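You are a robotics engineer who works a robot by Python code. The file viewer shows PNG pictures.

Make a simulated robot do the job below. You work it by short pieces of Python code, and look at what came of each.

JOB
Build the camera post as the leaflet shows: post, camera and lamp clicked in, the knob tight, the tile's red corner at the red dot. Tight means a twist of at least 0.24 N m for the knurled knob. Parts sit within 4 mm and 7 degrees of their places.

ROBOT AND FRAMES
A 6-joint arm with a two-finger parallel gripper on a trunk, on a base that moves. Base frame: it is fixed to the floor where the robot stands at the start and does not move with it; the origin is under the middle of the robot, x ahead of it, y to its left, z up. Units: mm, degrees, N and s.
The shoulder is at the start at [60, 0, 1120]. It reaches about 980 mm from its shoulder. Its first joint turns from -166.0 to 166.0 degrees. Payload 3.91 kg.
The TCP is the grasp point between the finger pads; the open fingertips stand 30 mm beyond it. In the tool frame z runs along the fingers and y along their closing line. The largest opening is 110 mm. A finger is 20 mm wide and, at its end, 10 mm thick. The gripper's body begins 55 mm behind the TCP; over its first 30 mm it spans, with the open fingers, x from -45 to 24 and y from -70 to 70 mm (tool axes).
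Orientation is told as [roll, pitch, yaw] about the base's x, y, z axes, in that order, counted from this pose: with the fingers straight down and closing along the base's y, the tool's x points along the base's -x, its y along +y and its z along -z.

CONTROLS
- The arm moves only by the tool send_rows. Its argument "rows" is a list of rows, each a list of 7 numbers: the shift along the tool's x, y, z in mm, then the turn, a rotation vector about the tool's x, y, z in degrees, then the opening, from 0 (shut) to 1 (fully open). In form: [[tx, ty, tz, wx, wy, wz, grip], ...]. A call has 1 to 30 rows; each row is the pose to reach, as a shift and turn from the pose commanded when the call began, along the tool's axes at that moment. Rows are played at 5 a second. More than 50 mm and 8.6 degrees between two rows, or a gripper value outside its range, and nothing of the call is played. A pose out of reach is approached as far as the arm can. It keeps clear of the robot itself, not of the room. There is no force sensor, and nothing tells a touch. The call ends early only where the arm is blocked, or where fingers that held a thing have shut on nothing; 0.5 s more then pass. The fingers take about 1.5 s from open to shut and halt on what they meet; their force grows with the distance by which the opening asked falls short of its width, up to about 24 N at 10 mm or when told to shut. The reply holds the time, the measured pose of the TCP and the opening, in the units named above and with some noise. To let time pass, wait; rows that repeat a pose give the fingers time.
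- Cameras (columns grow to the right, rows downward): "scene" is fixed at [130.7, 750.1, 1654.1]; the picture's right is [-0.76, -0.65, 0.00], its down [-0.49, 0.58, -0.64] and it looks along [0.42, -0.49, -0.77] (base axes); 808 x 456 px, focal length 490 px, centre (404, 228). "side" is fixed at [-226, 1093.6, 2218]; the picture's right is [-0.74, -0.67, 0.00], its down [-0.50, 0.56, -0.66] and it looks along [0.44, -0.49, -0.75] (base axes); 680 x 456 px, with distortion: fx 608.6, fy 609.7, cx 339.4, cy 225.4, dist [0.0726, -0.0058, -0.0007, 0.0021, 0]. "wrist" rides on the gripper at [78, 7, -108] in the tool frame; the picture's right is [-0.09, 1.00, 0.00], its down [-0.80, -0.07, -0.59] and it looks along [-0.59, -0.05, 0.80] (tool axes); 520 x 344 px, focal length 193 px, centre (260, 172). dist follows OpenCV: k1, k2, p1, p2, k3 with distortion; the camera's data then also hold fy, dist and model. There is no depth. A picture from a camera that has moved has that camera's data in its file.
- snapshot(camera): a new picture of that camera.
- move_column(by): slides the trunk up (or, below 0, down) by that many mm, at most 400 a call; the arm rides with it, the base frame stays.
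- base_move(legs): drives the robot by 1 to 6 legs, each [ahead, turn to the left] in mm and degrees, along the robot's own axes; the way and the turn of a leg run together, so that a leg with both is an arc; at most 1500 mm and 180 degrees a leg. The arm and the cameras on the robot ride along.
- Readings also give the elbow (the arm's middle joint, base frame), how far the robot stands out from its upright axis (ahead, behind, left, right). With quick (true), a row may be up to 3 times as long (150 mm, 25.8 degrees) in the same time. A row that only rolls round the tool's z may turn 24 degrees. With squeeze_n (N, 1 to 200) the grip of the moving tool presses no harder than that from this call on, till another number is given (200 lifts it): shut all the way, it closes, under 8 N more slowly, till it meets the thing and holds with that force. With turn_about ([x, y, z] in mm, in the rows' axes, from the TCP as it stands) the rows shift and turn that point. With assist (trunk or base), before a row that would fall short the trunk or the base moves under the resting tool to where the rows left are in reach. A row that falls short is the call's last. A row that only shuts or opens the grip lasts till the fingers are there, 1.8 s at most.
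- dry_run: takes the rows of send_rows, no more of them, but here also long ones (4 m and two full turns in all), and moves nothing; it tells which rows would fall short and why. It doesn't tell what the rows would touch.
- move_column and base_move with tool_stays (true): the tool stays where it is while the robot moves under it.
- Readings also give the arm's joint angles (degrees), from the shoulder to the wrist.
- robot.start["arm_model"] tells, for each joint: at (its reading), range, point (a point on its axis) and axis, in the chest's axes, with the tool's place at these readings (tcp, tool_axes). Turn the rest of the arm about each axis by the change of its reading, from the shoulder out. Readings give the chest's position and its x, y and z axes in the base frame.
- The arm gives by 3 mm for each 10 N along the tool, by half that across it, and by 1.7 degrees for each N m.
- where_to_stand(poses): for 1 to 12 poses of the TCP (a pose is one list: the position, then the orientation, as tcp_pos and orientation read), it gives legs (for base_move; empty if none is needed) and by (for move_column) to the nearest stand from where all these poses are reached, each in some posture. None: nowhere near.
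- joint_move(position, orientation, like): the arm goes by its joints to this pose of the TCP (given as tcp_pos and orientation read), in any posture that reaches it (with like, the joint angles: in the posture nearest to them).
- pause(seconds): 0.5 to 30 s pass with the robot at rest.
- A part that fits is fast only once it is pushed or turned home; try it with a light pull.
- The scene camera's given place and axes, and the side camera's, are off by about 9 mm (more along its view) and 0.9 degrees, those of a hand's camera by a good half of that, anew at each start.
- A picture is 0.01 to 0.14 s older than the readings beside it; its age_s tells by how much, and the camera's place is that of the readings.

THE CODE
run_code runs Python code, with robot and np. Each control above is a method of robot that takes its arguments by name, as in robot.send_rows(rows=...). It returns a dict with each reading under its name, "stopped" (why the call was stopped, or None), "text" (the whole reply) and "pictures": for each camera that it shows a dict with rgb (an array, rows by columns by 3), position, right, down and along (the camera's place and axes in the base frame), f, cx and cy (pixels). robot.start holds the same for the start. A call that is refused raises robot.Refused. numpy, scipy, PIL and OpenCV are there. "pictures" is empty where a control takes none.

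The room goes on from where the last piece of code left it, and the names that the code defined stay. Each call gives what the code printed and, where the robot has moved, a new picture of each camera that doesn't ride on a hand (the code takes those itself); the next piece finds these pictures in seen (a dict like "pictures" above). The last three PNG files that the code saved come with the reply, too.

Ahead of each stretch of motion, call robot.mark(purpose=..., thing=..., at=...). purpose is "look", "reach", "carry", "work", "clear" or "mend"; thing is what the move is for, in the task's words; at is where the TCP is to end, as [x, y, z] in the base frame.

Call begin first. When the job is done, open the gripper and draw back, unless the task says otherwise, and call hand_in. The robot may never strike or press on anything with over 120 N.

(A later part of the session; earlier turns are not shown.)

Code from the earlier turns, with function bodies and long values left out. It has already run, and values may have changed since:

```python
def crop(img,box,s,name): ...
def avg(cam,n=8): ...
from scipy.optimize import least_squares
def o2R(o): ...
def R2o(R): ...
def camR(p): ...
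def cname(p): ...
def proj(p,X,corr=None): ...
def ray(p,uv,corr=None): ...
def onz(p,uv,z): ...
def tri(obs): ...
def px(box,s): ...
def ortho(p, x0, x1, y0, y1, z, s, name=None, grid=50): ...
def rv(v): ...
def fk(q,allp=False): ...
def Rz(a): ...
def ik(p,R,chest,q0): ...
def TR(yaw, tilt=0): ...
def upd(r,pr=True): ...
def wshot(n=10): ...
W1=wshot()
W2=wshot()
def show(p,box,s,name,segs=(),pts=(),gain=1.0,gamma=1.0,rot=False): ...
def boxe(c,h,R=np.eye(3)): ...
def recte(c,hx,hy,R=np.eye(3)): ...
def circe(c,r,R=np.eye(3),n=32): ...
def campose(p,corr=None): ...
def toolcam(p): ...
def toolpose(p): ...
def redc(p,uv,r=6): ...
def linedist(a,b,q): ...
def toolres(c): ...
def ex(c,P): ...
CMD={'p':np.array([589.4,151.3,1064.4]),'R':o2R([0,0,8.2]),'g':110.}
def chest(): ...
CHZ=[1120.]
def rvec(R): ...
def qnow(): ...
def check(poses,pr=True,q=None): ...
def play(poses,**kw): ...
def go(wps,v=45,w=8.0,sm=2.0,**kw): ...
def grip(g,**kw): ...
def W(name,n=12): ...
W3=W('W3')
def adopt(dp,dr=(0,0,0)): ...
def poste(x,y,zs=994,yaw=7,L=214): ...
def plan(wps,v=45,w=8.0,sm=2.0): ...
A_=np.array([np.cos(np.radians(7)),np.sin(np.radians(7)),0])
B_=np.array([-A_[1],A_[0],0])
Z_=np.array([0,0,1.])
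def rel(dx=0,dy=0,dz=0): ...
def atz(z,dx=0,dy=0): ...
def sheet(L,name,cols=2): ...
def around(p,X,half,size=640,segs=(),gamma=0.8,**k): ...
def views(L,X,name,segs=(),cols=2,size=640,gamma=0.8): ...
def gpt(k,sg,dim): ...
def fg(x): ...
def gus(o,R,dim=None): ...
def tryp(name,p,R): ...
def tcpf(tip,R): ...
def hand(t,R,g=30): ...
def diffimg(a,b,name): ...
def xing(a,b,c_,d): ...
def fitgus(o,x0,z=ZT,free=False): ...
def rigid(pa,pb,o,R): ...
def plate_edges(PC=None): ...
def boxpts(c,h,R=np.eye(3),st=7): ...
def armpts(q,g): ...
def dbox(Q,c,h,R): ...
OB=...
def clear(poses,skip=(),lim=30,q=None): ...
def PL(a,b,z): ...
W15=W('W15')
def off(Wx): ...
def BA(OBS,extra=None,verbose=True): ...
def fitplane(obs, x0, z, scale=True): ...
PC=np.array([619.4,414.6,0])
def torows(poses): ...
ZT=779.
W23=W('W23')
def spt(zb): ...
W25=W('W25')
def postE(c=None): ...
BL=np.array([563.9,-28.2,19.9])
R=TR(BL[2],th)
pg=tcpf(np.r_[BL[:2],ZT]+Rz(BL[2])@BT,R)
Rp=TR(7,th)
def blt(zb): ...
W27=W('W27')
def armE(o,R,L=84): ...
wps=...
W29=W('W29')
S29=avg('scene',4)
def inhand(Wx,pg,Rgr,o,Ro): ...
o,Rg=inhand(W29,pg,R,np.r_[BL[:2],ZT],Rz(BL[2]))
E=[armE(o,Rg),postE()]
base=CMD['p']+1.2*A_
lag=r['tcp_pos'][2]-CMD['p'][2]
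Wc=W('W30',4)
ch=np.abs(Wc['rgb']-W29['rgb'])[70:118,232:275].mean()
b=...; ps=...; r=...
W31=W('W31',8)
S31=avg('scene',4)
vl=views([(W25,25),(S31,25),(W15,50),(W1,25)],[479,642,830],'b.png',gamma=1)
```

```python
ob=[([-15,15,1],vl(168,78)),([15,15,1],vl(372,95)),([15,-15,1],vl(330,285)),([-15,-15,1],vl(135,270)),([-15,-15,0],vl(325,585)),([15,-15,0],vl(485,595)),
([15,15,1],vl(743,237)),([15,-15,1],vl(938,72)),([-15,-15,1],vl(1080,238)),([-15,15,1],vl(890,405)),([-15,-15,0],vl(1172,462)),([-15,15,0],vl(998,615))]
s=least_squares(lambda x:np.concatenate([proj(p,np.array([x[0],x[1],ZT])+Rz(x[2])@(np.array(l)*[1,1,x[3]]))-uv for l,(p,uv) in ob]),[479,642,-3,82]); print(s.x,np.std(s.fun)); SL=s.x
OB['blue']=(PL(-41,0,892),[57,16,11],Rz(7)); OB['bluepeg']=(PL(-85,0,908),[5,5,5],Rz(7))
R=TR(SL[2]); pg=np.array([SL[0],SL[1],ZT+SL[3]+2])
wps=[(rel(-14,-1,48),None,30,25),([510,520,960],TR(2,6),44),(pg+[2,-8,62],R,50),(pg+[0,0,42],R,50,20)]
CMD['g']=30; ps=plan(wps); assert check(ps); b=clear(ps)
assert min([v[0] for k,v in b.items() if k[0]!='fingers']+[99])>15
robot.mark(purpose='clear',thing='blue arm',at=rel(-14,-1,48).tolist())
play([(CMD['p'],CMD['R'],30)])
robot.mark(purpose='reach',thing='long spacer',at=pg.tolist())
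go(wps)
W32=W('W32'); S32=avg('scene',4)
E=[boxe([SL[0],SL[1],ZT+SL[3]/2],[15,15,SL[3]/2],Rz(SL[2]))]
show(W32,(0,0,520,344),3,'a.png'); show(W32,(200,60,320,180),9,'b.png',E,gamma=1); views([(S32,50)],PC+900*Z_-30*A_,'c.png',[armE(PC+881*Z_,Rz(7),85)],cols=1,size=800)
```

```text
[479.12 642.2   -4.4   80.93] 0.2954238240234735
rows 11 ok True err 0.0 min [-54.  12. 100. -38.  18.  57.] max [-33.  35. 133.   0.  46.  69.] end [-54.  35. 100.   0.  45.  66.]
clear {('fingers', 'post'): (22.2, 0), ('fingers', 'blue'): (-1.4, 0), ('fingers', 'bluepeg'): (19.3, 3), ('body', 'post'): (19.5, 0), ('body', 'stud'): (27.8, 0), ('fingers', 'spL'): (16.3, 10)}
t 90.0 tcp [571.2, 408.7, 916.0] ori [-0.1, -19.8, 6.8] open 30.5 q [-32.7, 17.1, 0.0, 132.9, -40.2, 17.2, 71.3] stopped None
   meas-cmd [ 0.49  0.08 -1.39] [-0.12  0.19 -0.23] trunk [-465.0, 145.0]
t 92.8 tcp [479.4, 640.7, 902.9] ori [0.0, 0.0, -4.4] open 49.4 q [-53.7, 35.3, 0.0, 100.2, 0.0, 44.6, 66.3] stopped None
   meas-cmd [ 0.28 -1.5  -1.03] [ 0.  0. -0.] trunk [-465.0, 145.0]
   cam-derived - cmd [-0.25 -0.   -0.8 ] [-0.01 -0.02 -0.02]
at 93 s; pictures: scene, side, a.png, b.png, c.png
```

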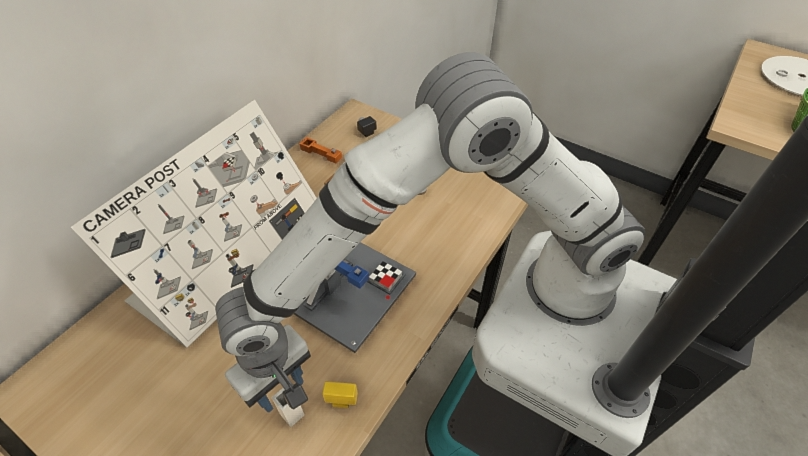

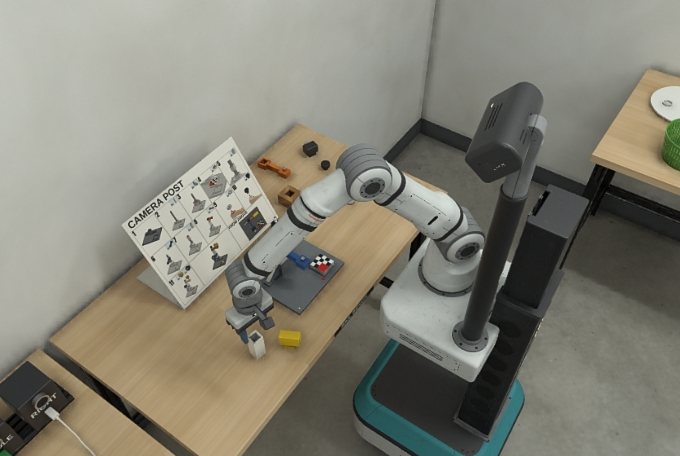

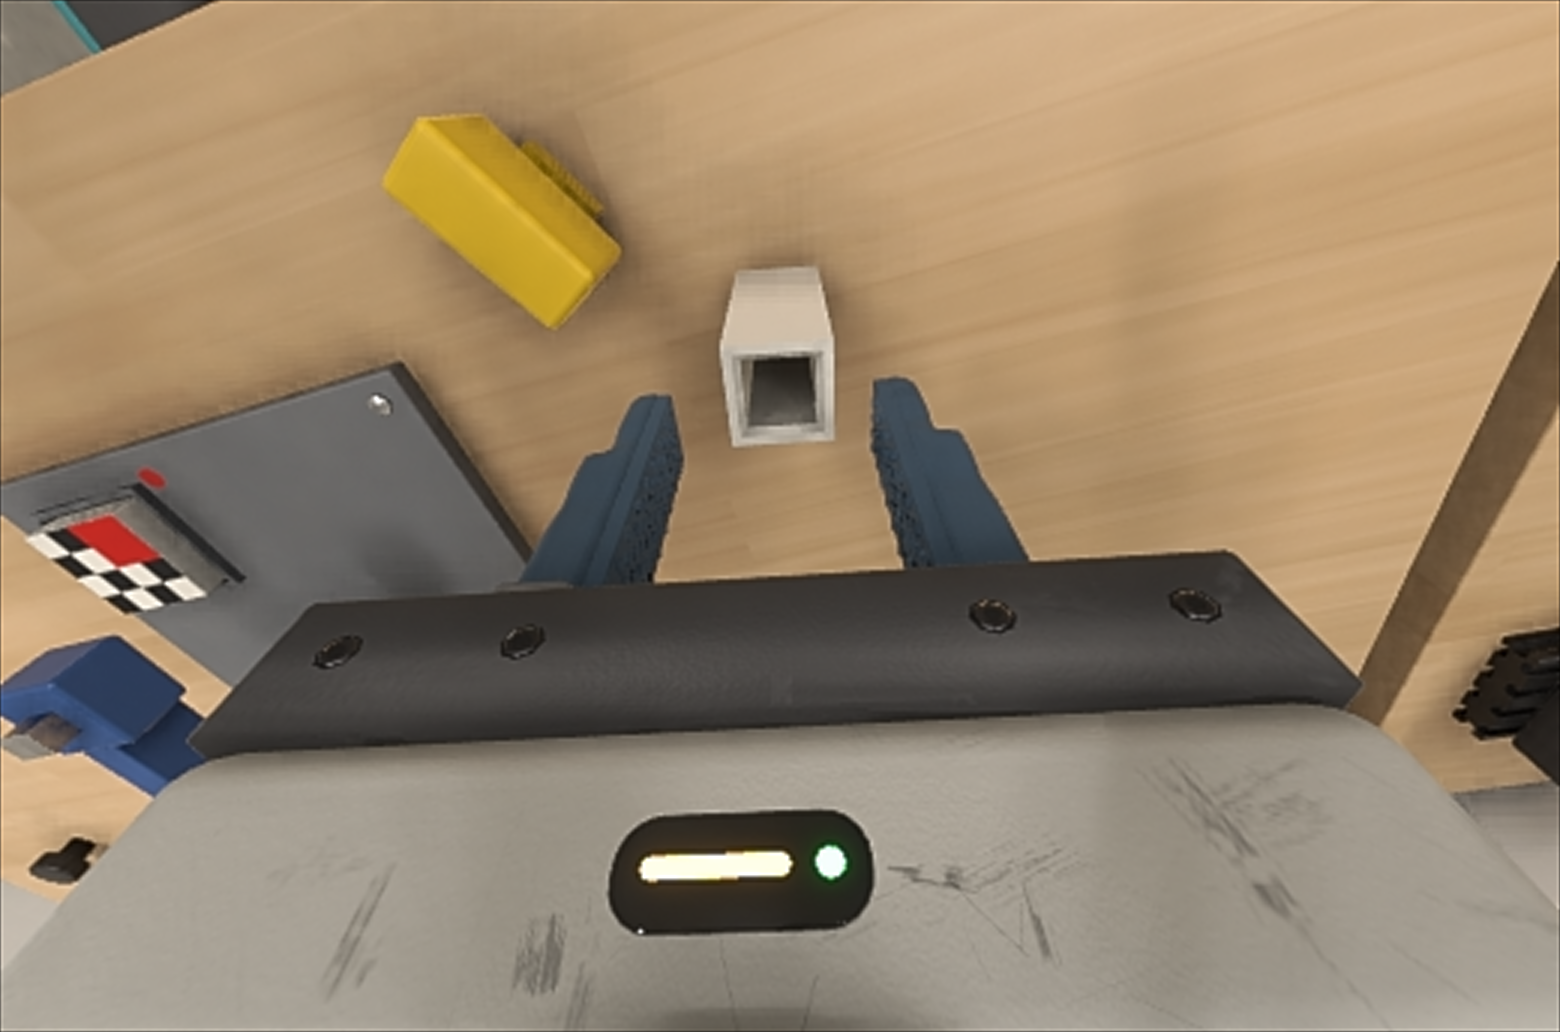

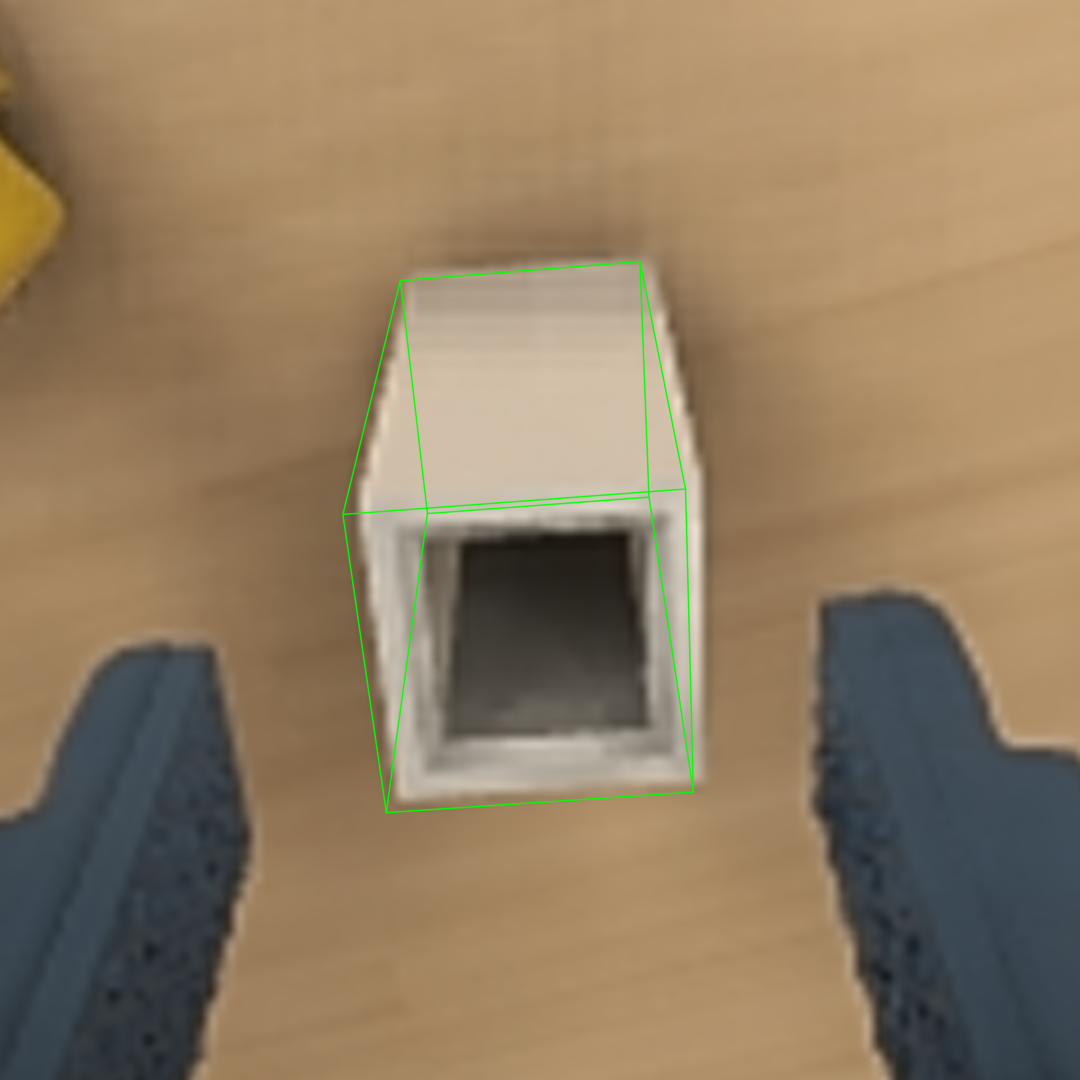

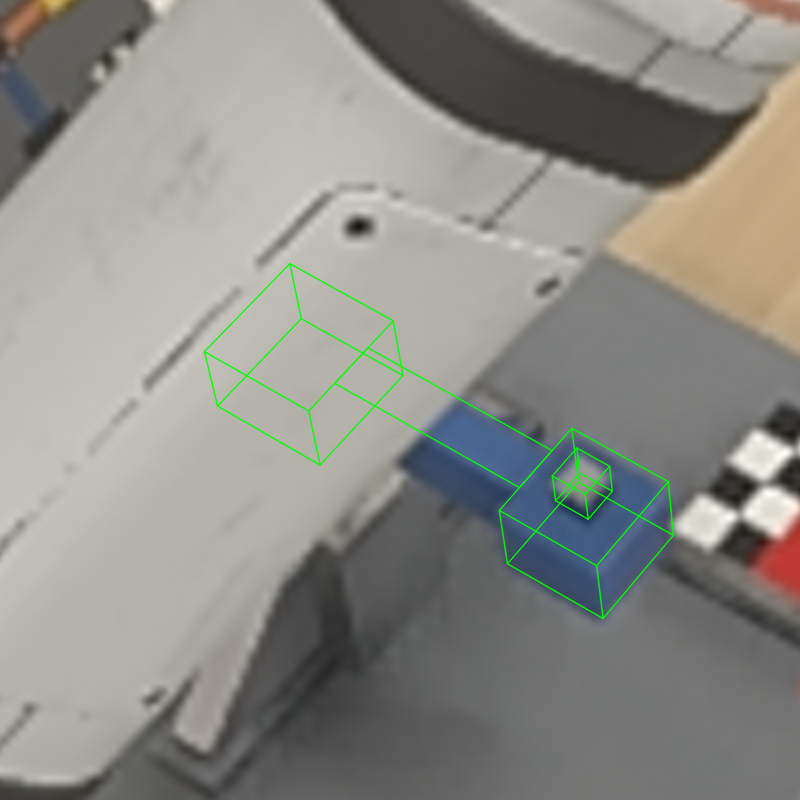

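```python
pg=pg+[-0.4,1.2,0.5]
go([(pg,R,44)],v=16)
r=grip(0); assert 27<r['opening']<32
W33=W('W33',8); hz=pg[2]-ZT
Rp=TR(7); del OB['spL']
wps=[(pg+[0,0,60],None,None,30),(PL(-35,70,1040+hz),Rp),PL(0,0,1042+hz),(PL(0,0,1019+hz),None,None,12)]
ps=plan(wps); assert check(ps); b=clear(ps)
assert min([v[0] for k,v in b.items() if k[0]!='fingers']+[99])>15
robot.mark(purpose='carry',thing='long spacer',at=PL(0,0,903+hz).tolist())
play(ps)
W34=W('W34'); S34=avg('scene',4)
o,Rg=inhand(W34,pg,R,np.r_[pg[:2],ZT+40.5],Rz(SL[2]))
E=[boxe(o,[15,15,40.5],Rg),postE()]
show(W34,(0,0,520,344),3,'a.png'); show(W34,(205,70,315,195),9,'b.png',E,gamma=0.7); views([(S34,35)],PC+1030*Z_,'c.png',E,cols=1,size=800)
```

```text
t 94.2 tcp [478.9, 643.1, 860.4] ori [-0.1, 0.0, -4.4] open 44.4 q [-53.8, 39.6, 0.0, 100.4, 0.0, 40.2, 66.4] stopped None
   meas-cmd [ 0.18 -0.3  -2.03] [-0.1   0.01 -0.  ] trunk [-465.0, 145.0]
t 95.1 tcp [478.5, 643.5, 861.2] ori [-0.1, 0.0, -4.4] open 29.4 q [-53.8, 39.4, 0.0, 100.5, 0.0, 40.2, 66.4] stopped None
   meas-cmd [-0.22  0.1  -1.23] [-0.1   0.01 -0.  ] trunk [-465.0, 145.0]
   cam-derived - cmd [-1.32 -0.58 -1.34] [-0.13  0.11 -0.13]
rows 14 ok True err 0.0 min [-54.  12.  99.   0.  41.  26.] max [-25.  39. 102.   0.  69.  66.] end [-25.  12. 102.   0.  66.  26.]
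clear {}
t 98.2 tcp [618.6, 415.2, 1102.5] ori [-0.1, 0.0, 6.9] open 29.4 q [-24.7, 12.1, 0.0, 101.9, -0.2, 66.1, 26.0] stopped None
   meas-cmd [-0.8   0.6   0.07] [-0.1  -0.01 -0.1 ] trunk [-465.0, 145.0]
   cam-derived - cmd [-1.66 -0.18 -0.15] [-0.19  0.01 -0.06]
at 98 s; pictures: scene, side, a.png, b.png, c.png
```

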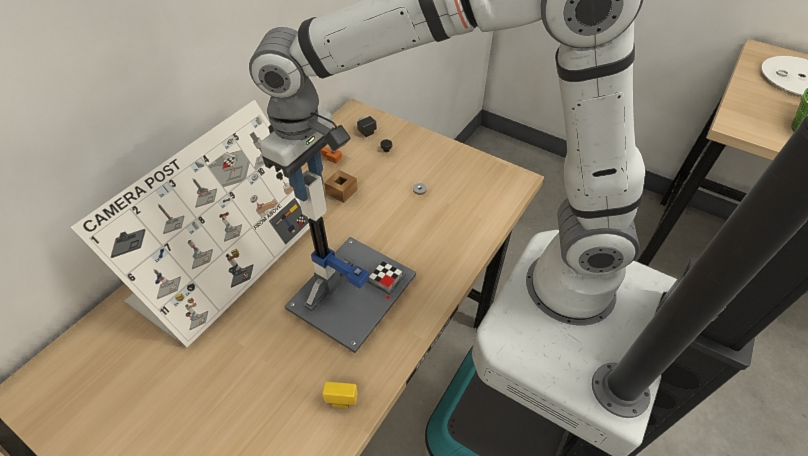

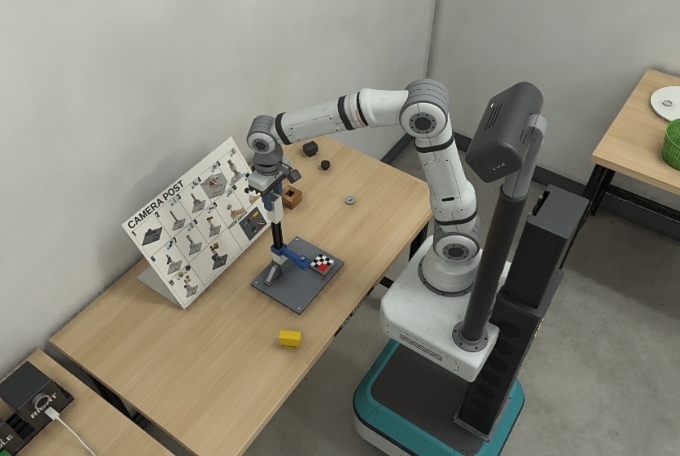

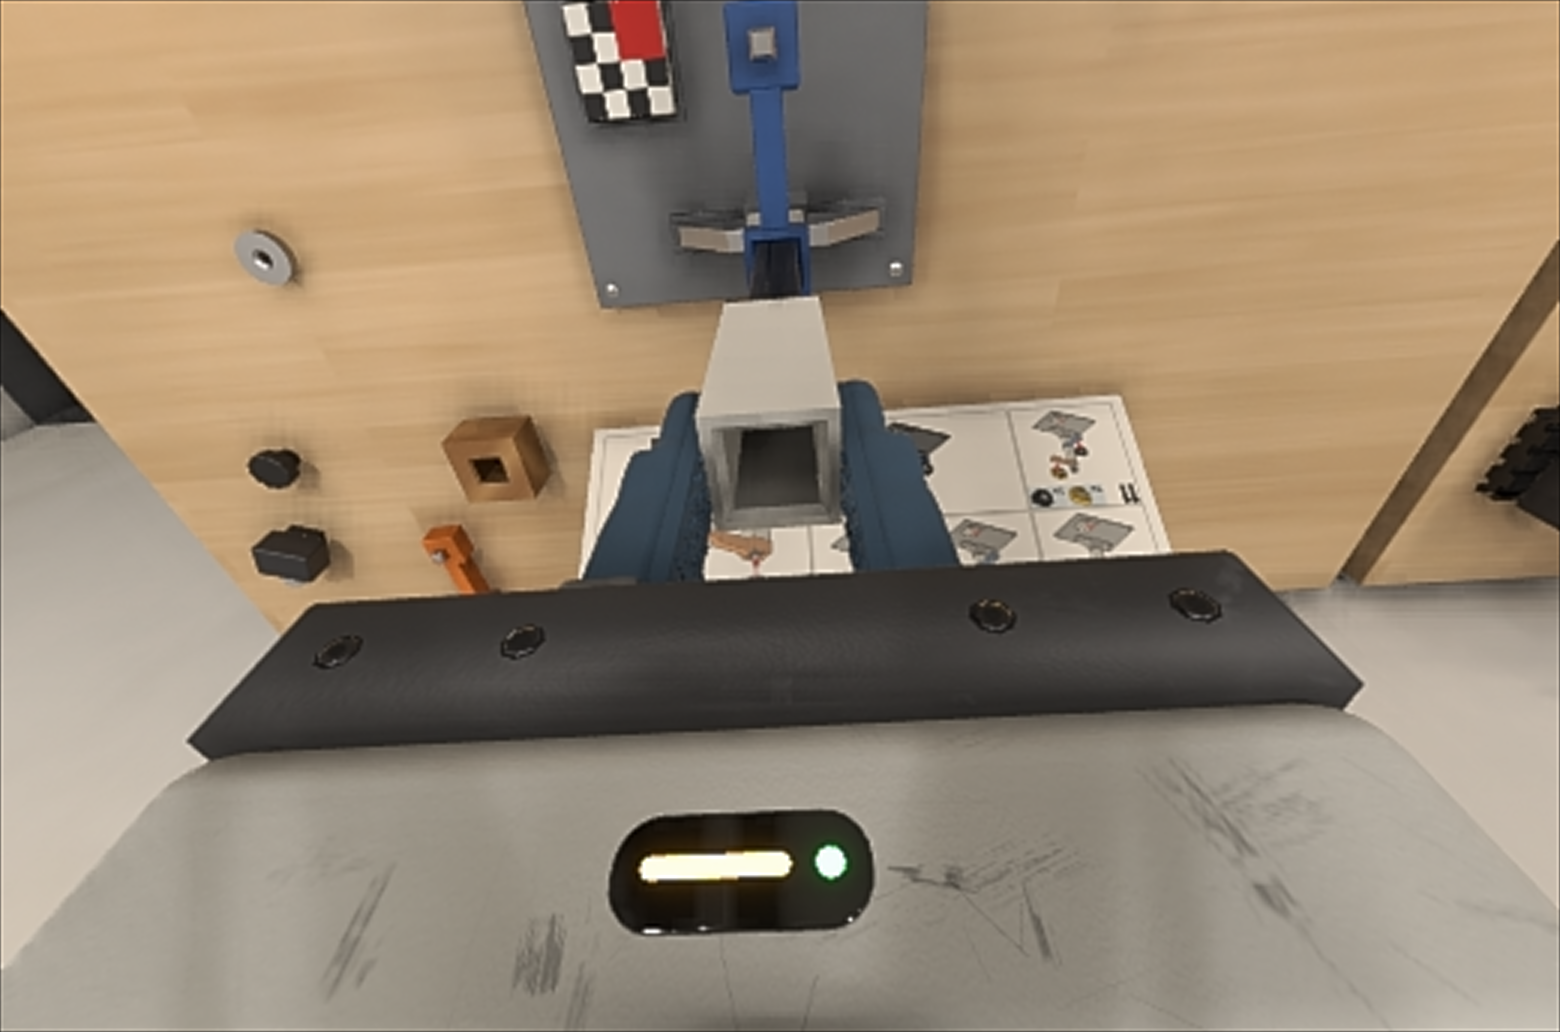

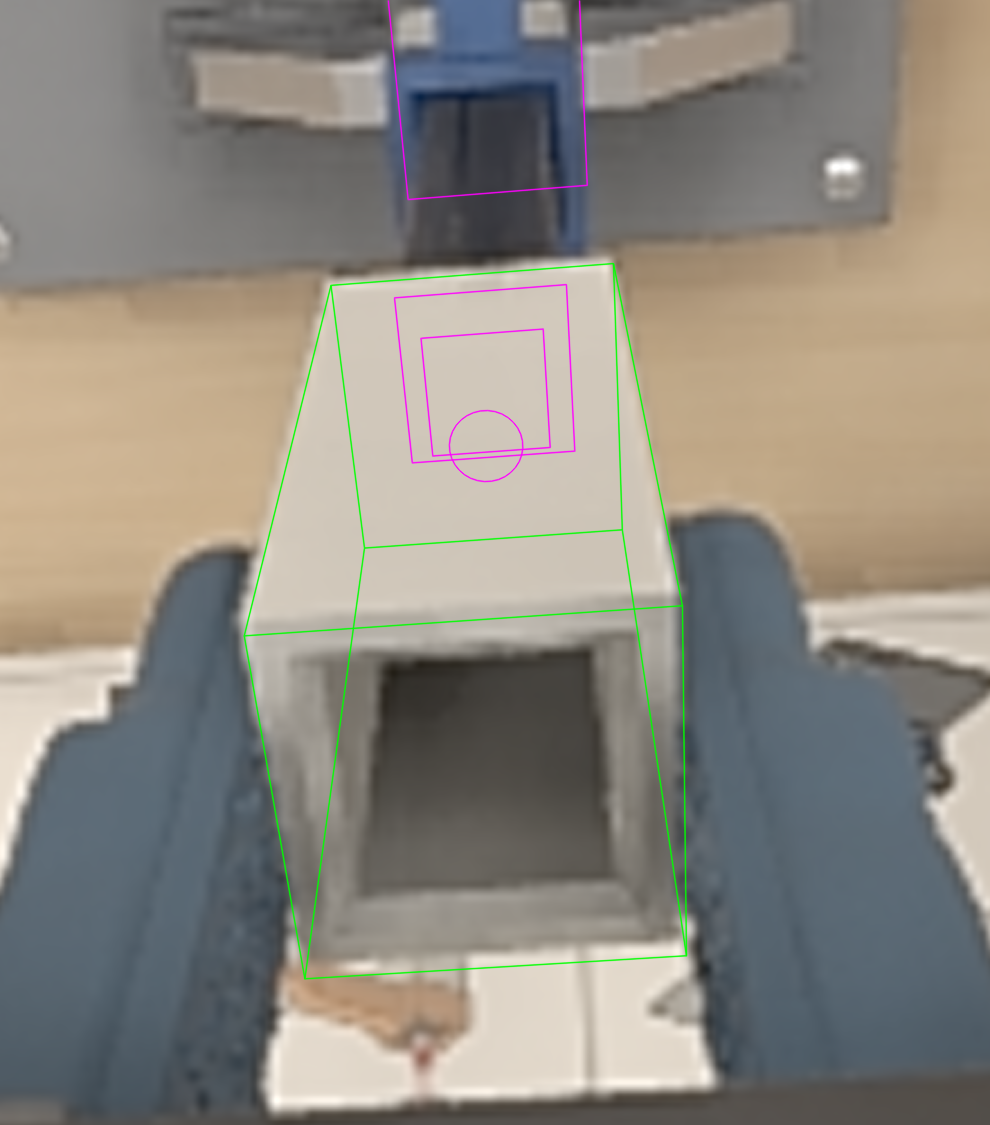

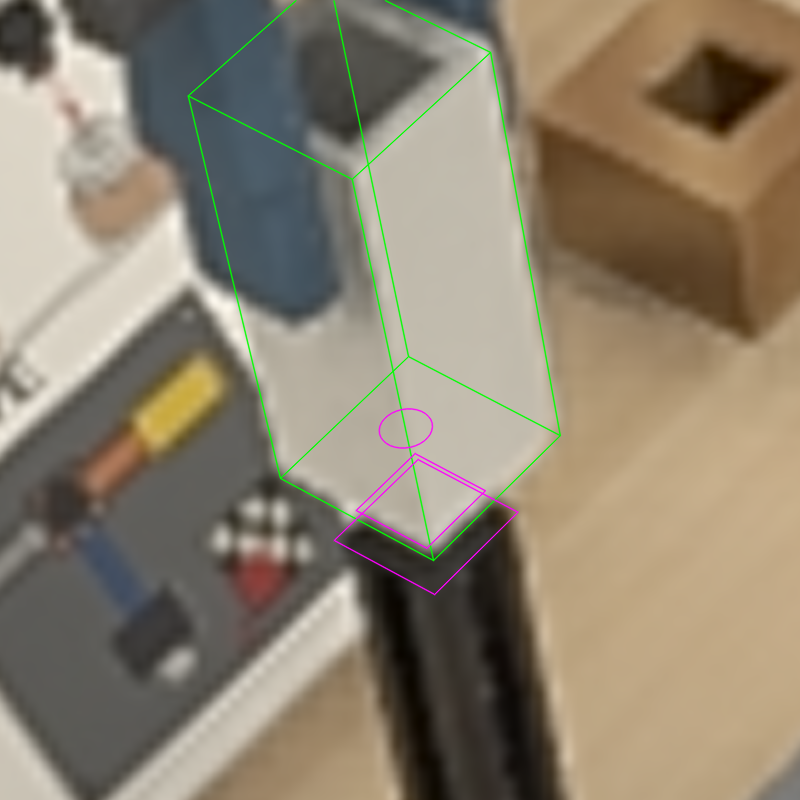

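```python
base=CMD['p']+[1.4,0,0]
r=go([base-6*Z_,base-36*Z_],v=10)
lag=r['tcp_pos'][2]-CMD['p'][2]
if lag<2.5 and not r['stopped']:
    zf=902+hz-1
    r=go([(atz(zf+12),None,None,22),(atz(zf),None,None,8)])
W35=W('W35',8); S35=avg('scene',4)
show(W35,(180,50,340,195),7,'a.png',[postE()],gamma=0.7); views([(S35,50)],PC+930*Z_-10*A_,'c.png',[boxe(PC+943*Z_,[15,15,40],Rz(7))],cols=1,size=800)
show(W23,(355,70,515,150),9,'b.png',gamma=0.9)
```

```text
t 99.7 tcp [621.1, 414.3, 1066.6] ori [-0.1, 0.0, 6.9] open 29.4 q [-24.6, 14.2, 0.0, 105.0, -0.2, 60.9, 25.9] stopped None
   meas-cmd [ 0.3  -0.3   0.17] [-0.1  -0.01 -0.1 ] trunk [-465.0, 145.0]
t 101.4 tcp [619.0, 415.7, 985.9] ori [-0.1, -0.2, 6.9] open 29.4 q [-24.6, 19.7, 0.0, 111.1, -0.2, 49.0, 26.0] stopped None
   meas-cmd [-1.8   1.1   1.47] [-0.08 -0.21 -0.1 ] trunk [-465.0, 145.0]
   cam-derived - cmd [ 0.71 -0.51  1.39] [-0.07 -0.24 -0.09]
at 101 s; pictures: scene, side, a.png, c.png, b.png
```

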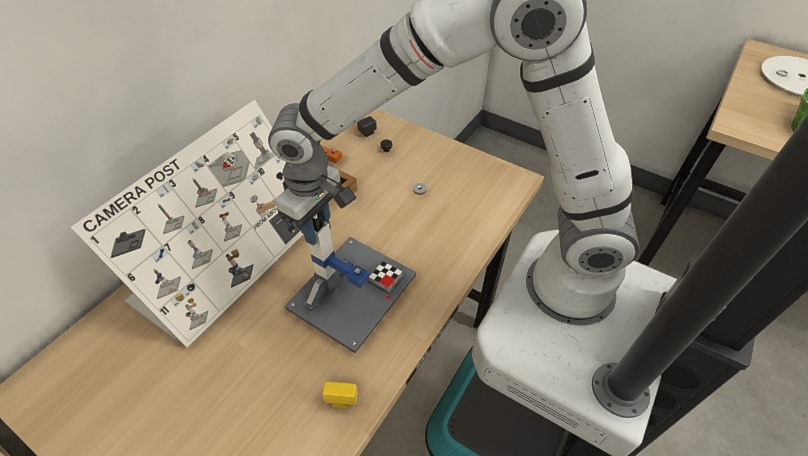

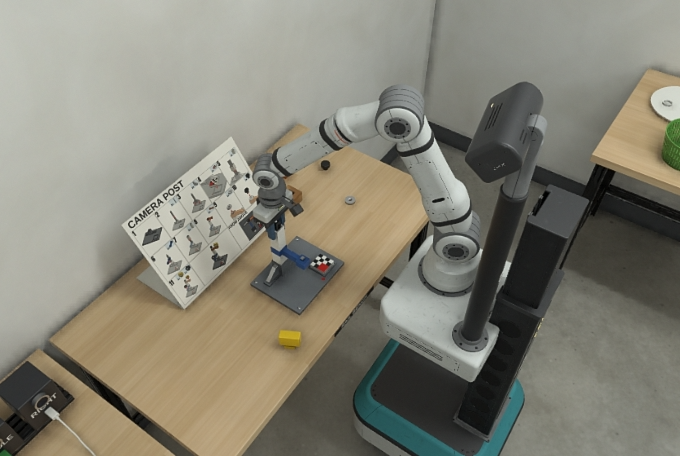

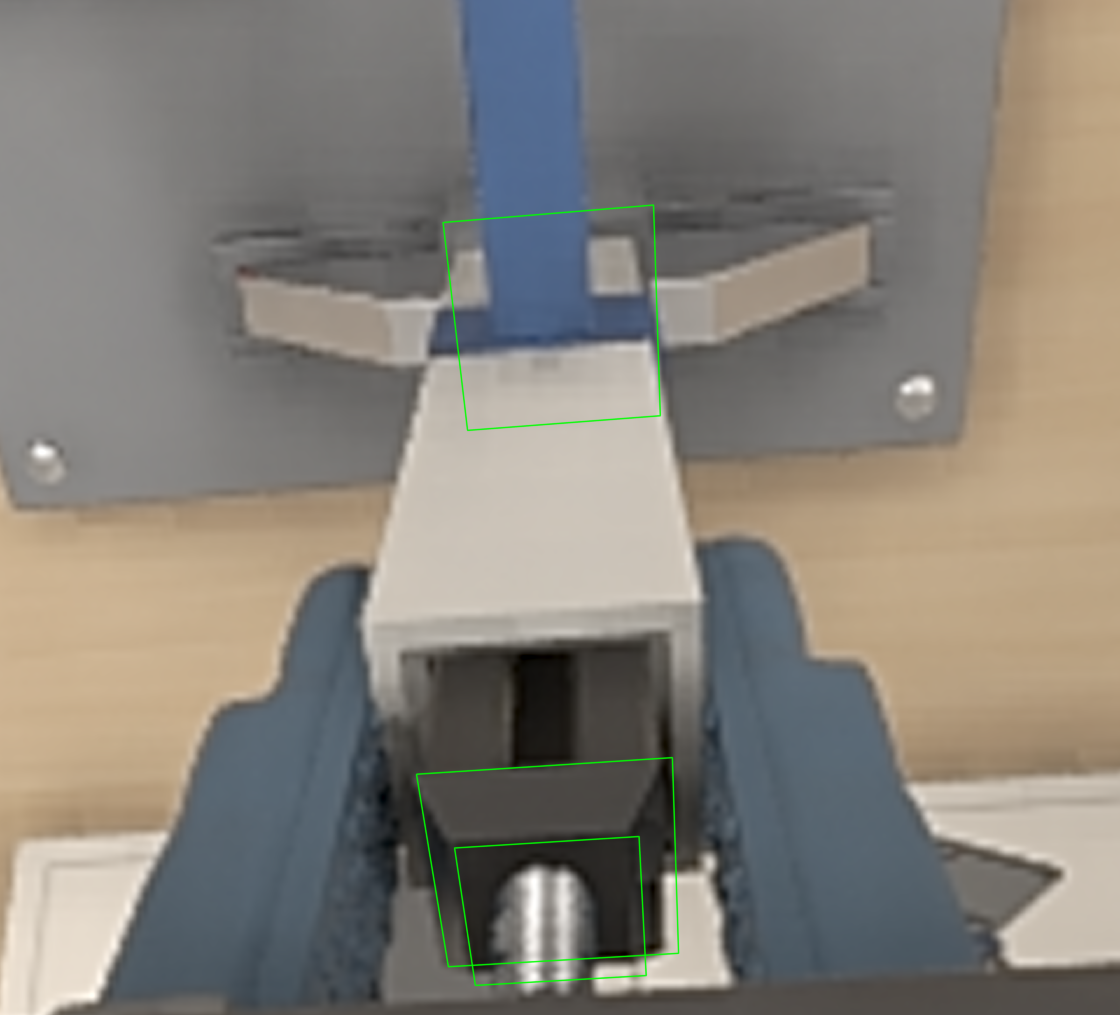

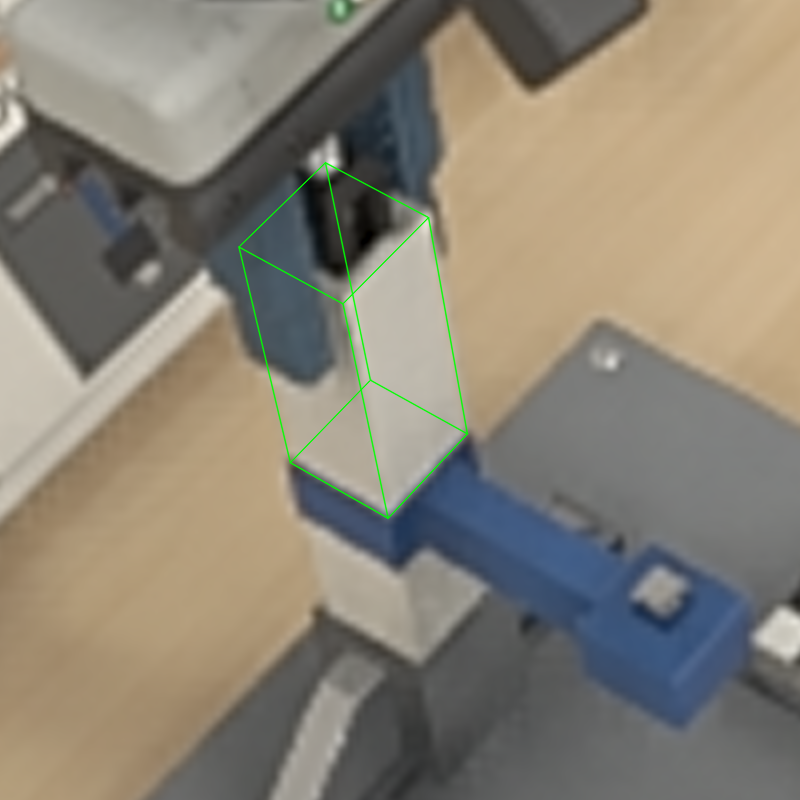

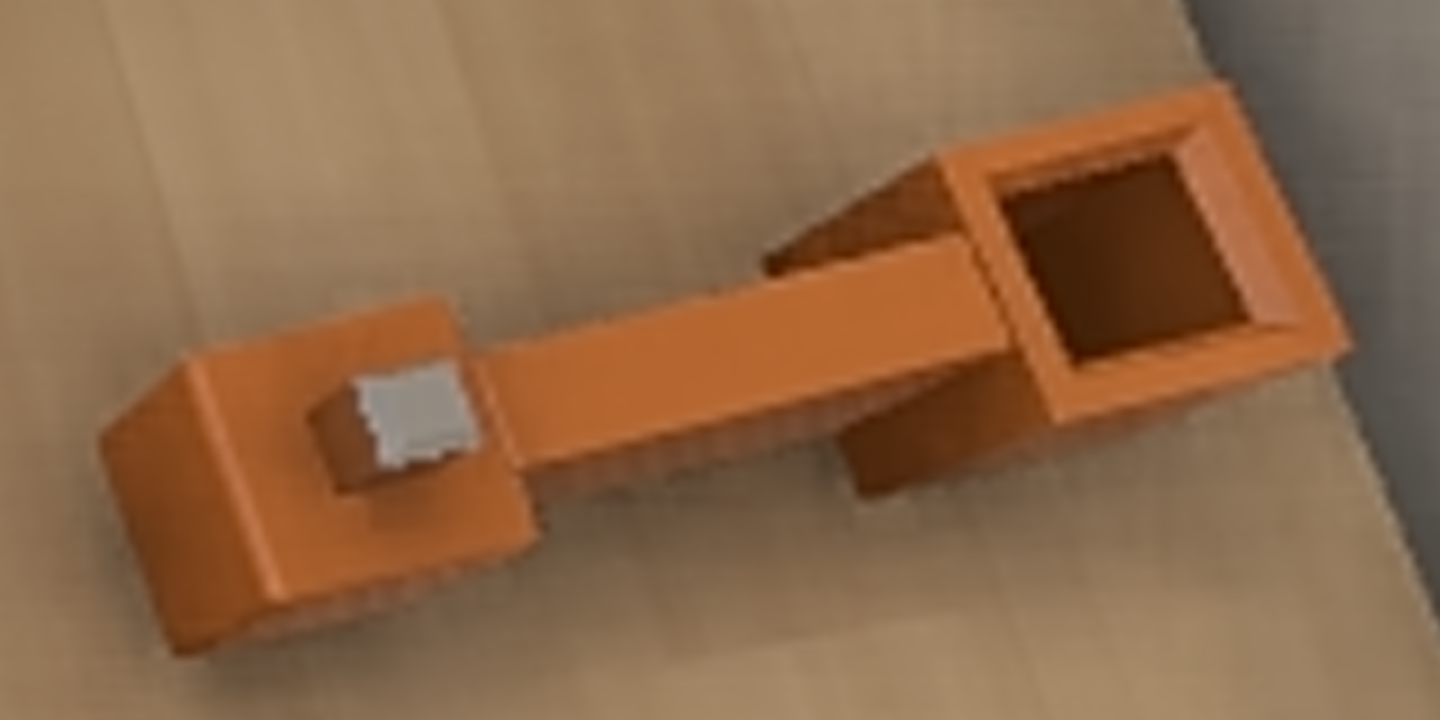

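```python
w=px((355,70),9)
OR=fitplane([([-16,16,0],(W23,w(940,153))),([16,16,0],(W23,w(1228,80))),([16,-16,0],(W23,w(1353,349))),([-16,-16,0],(W23,w(1055,422))),([-16,16,-22],(W23,w(760,262))),([-16,-16,-22],(W23,w(863,501))),([-99,14,0],(W23,w(190,357))),([-99,-14,0],(W23,w(277,607))),([-71,14,0],(W23,w(445,290))),([-71,-14,0],(W23,w(546,541)))],[987,135,10],801)
print('wall u',[round(onz(p,np.array(uv)/3,0)@A_) for p,uv in((W2,(300,413)),(W3,(200,350)))])
OB['wall']=(1060*A_+200*B_+1000*Z_,[30,900,800],Rz(7))
OB['post']=(PC+898*Z_,[16,16,109],Rz(7))
OT=np.array([-34,0,7.]); th=10
R=TR(OR[2],th); pg=tcpf(np.r_[OR[:2],ZT]+Rz(OR[2])@OT,R)
wps=[(atz(1068),None,46,30),([650,370,1078],TR(8,2),42),([800,170,1010],R,36),(pg+[-10,0,75],R,34),(pg+[0,0,38],R,34,22)]
CMD['g']=46; ps=plan(wps); assert check(ps); b=clear(ps,lim=45)
assert min([v[0] for k,v in b.items() if k[0]!='fingers']+[99])>15
robot.mark(purpose='clear',thing='long spacer',at=atz(1068).tolist())
play([(CMD['p']+1.5*Z_,CMD['R'],46)])
robot.mark(purpose='reach',thing='orange arm',at=pg.tolist())
go(wps)
W36=W('W36'); S36=avg('scene',4)
E=[armE(np.r_[OR[:2],ZT],Rz(OR[2]),85)]
show(W36,(0,0,520,344),3,'a.png'); show(W36,(190,30,330,190),7,'b.png',E,gamma=0.8)
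```

```text
fit [985.553, 135.671, 10.265, 1.001] 0.39
wall u [1045, 1047]
rows 18 ok True err 0.0 min [-25.  14.  64.  -1.  47. -15.] max [ 11.  58. 110.   3.  60.  26.] end [ 11.  58.  64.   3.  48. -15.]
clear {('fingers', 'post'): (6.4, 0), ('fingers', 'stud'): (11.3, 3), ('body', 'post'): (37.0, 0), ('body', 'stud'): (20.0, 0), ('body', 'wall'): (38.6, 17), ('fingers', 'table'): (42.3, 17)}
t 102.3 tcp [620.1, 414.7, 986.8] ori [-0.1, -0.2, 6.9] open 46.5 q [-24.6, 19.6, 0.0, 111.1, -0.2, 49.1, 25.9] stopped None
   meas-cmd [-0.7   0.1   0.87] [-0.08 -0.21 -0.1 ] trunk [-465.0, 145.0]
t 106.5 tcp [947.2, 128.9, 853.7] ori [-0.2, -10.0, 10.0] open 35.1 q [11.0, 57.8, 0.0, 64.2, 2.8, 48.2, -14.7] stopped None
   meas-cmd [0.23 0.22 0.16] [-0.19 -0.03 -0.3 ] trunk [-465.0, 145.0]
   cam-derived - cmd [0.13 0.31 2.01] [-0.15 -0.05 -0.24]
at 106 s; pictures: scene, side, a.png, b.png
```

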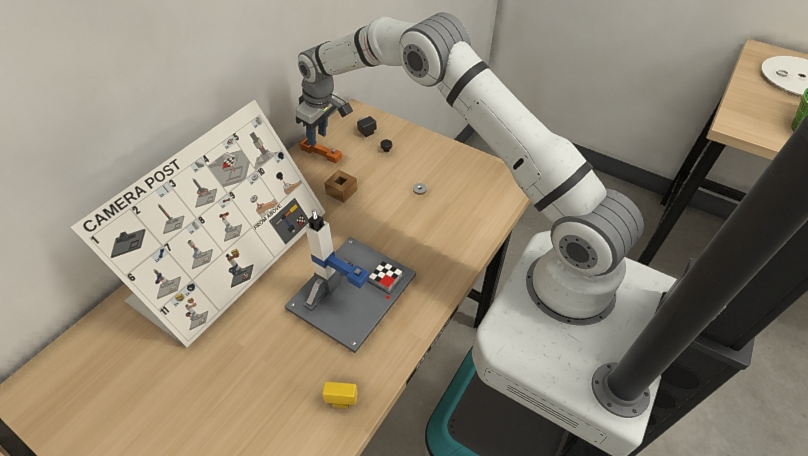

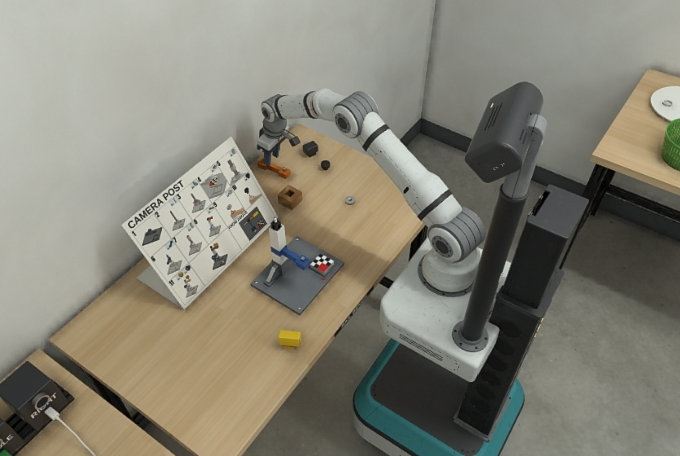

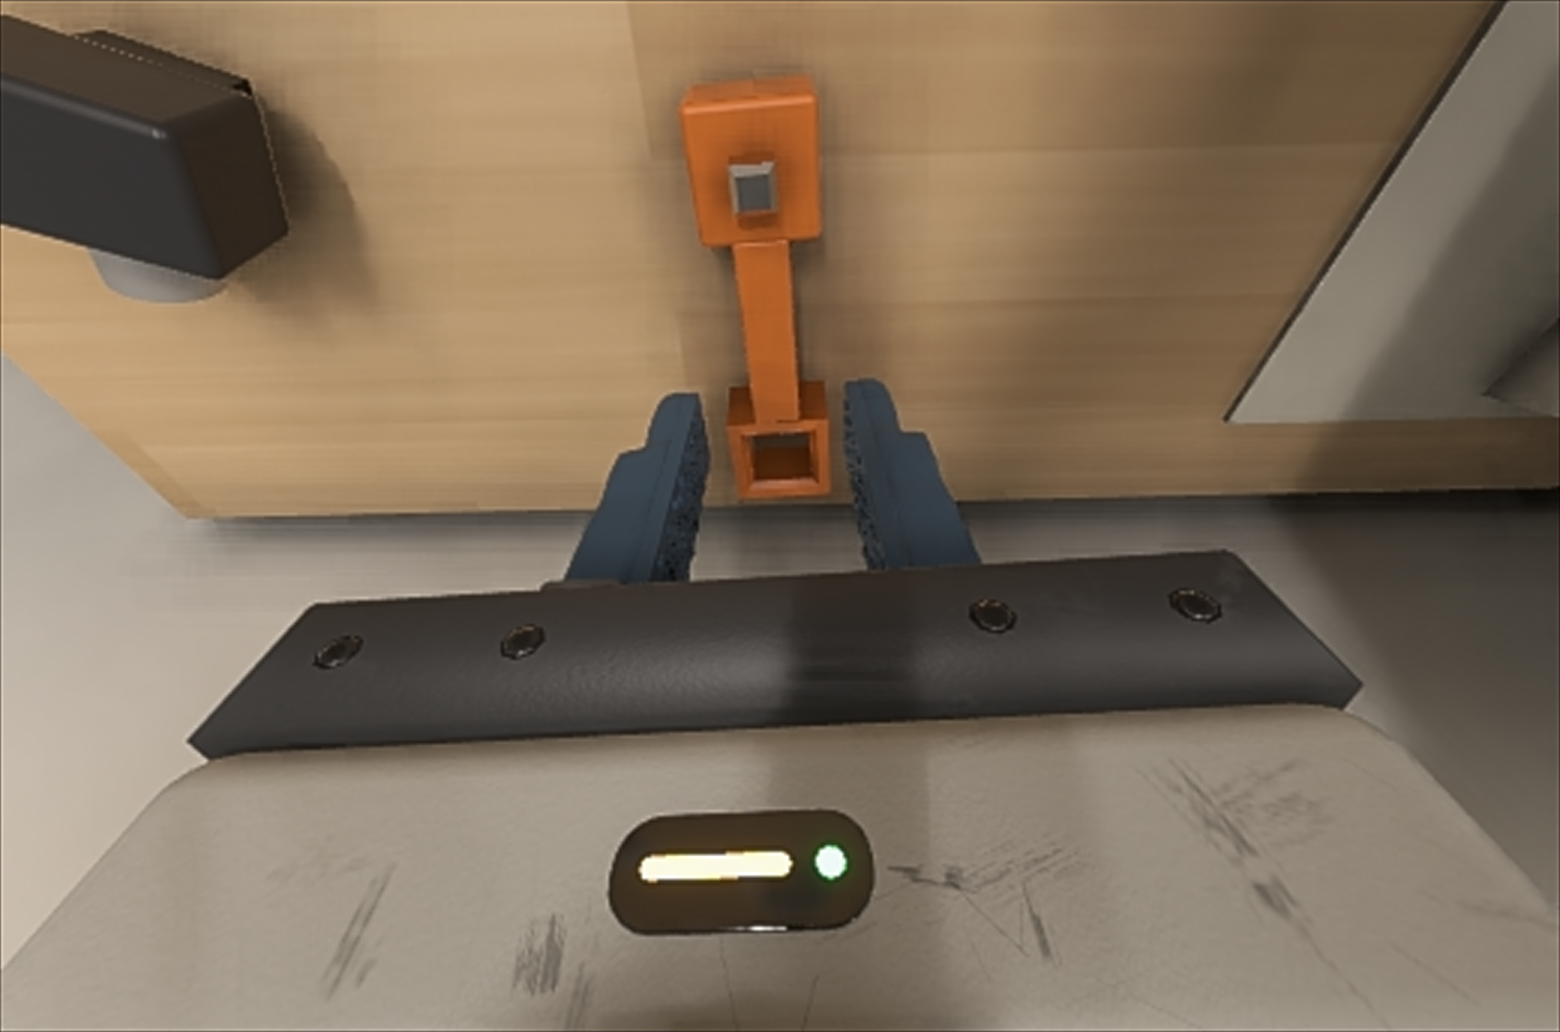

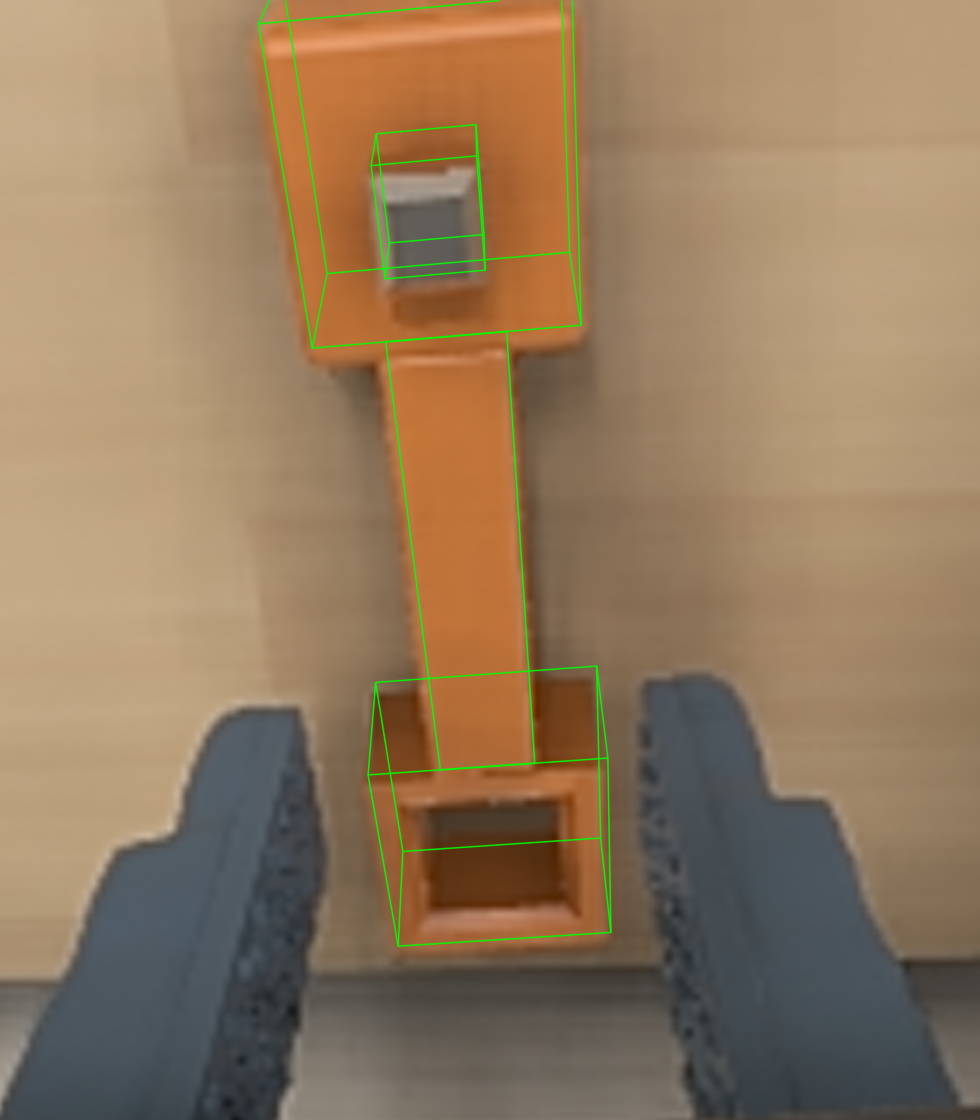

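```python
OR[0]+=1.2; OR[1]+=0.2; pg=tcpf(np.r_[OR[:2],ZT]+Rz(OR[2])@OT,R)
go([(pg,R,30)],v=16)
r=grip(0); assert 10<r['opening']<15
W37=W('W37',8)
Rp=TR(97,th)
def ort(zb): return tcpf(PC+zb*Z_+Rz(97)@OT,Rp)
wps=[(pg+[0,0,45],None,None,25),(np.array([790,160,1000.]),TR(45,10)),(ort(1040)+[35,-80,0],Rp),ort(1042),(ort(1019),None,None,12)]
ps=plan(wps); assert check(ps); b=clear(ps)
assert min([v[0] for k,v in b.items() if k[0]!='fingers']+[99])>15
robot.mark(purpose='carry',thing='orange arm',at=ort(983.5).tolist())
play(ps)
W38=W('W38'); S38=avg('scene',4)
o,Rg=inhand(W38,pg,R,np.r_[OR[:2],ZT],Rz(OR[2]))
E=[armE(o,Rg,85),postE()+recte(PC+983.5*Z_,15,15,Rz(7))]
show(W38,(0,0,520,344),3,'a.png'); show(W38,(205,60,315,195),8,'b.png',E,gamma=0.7); views([(S38,25)],PC+1020*Z_-10*B_,'c.png',E,cols=1,size=800)
```

```text
t 107.9 tcp [947.0, 130.1, 815.4] ori [-0.2, -9.9, 10.0] open 29.3 q [11.0, 61.2, 0.0, 63.9, 3.0, 45.2, -14.8] stopped None
   meas-cmd [-1.17  1.22 -0.14] [-0.21  0.06 -0.3 ] trunk [-465.0, 145.0]
t 108.7 tcp [948.7, 129.7, 816.2] ori [-0.2, -9.9, 10.0] open 13.5 q [11.0, 61.2, 0.0, 63.8, 3.0, 45.3, -14.8] stopped None
   meas-cmd [0.53 0.82 0.66] [-0.21  0.06 -0.3 ] trunk [-465.0, 145.0]
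   cam-derived - cmd [-0.16  0.62  1.62] [-0.09  0.13 -0.29]
rows 19 ok True err 0.0 min [-16.  10.  63.   3.  46. -87.] max [ 11.  61. 111.  12.  59. -15.] end [-16.  11. 111.  12.  55. -79.]
clear {('fingers', 'table'): (8.1, 0), ('fingers', 'stud'): (20.7, 18), ('fingers', 'post'): (22.3, 18)}
t 112.8 tcp [622.7, 376.3, 1055.1] ori [0.2, -10.1, 96.9] open 13.5 q [-15.8, 11.3, 0.0, 111.3, 11.9, 55.1, -79.6] stopped None
   meas-cmd [-1.48  0.62 -0.44] [ 0.08  0.21 -0.07] trunk [-465.0, 145.0]
   cam-derived - cmd [-0.78 -0.17 -0.53] [0.01 0.18 0.01]
at 113 s; pictures: scene, side, a.png, b.png, c.png
```

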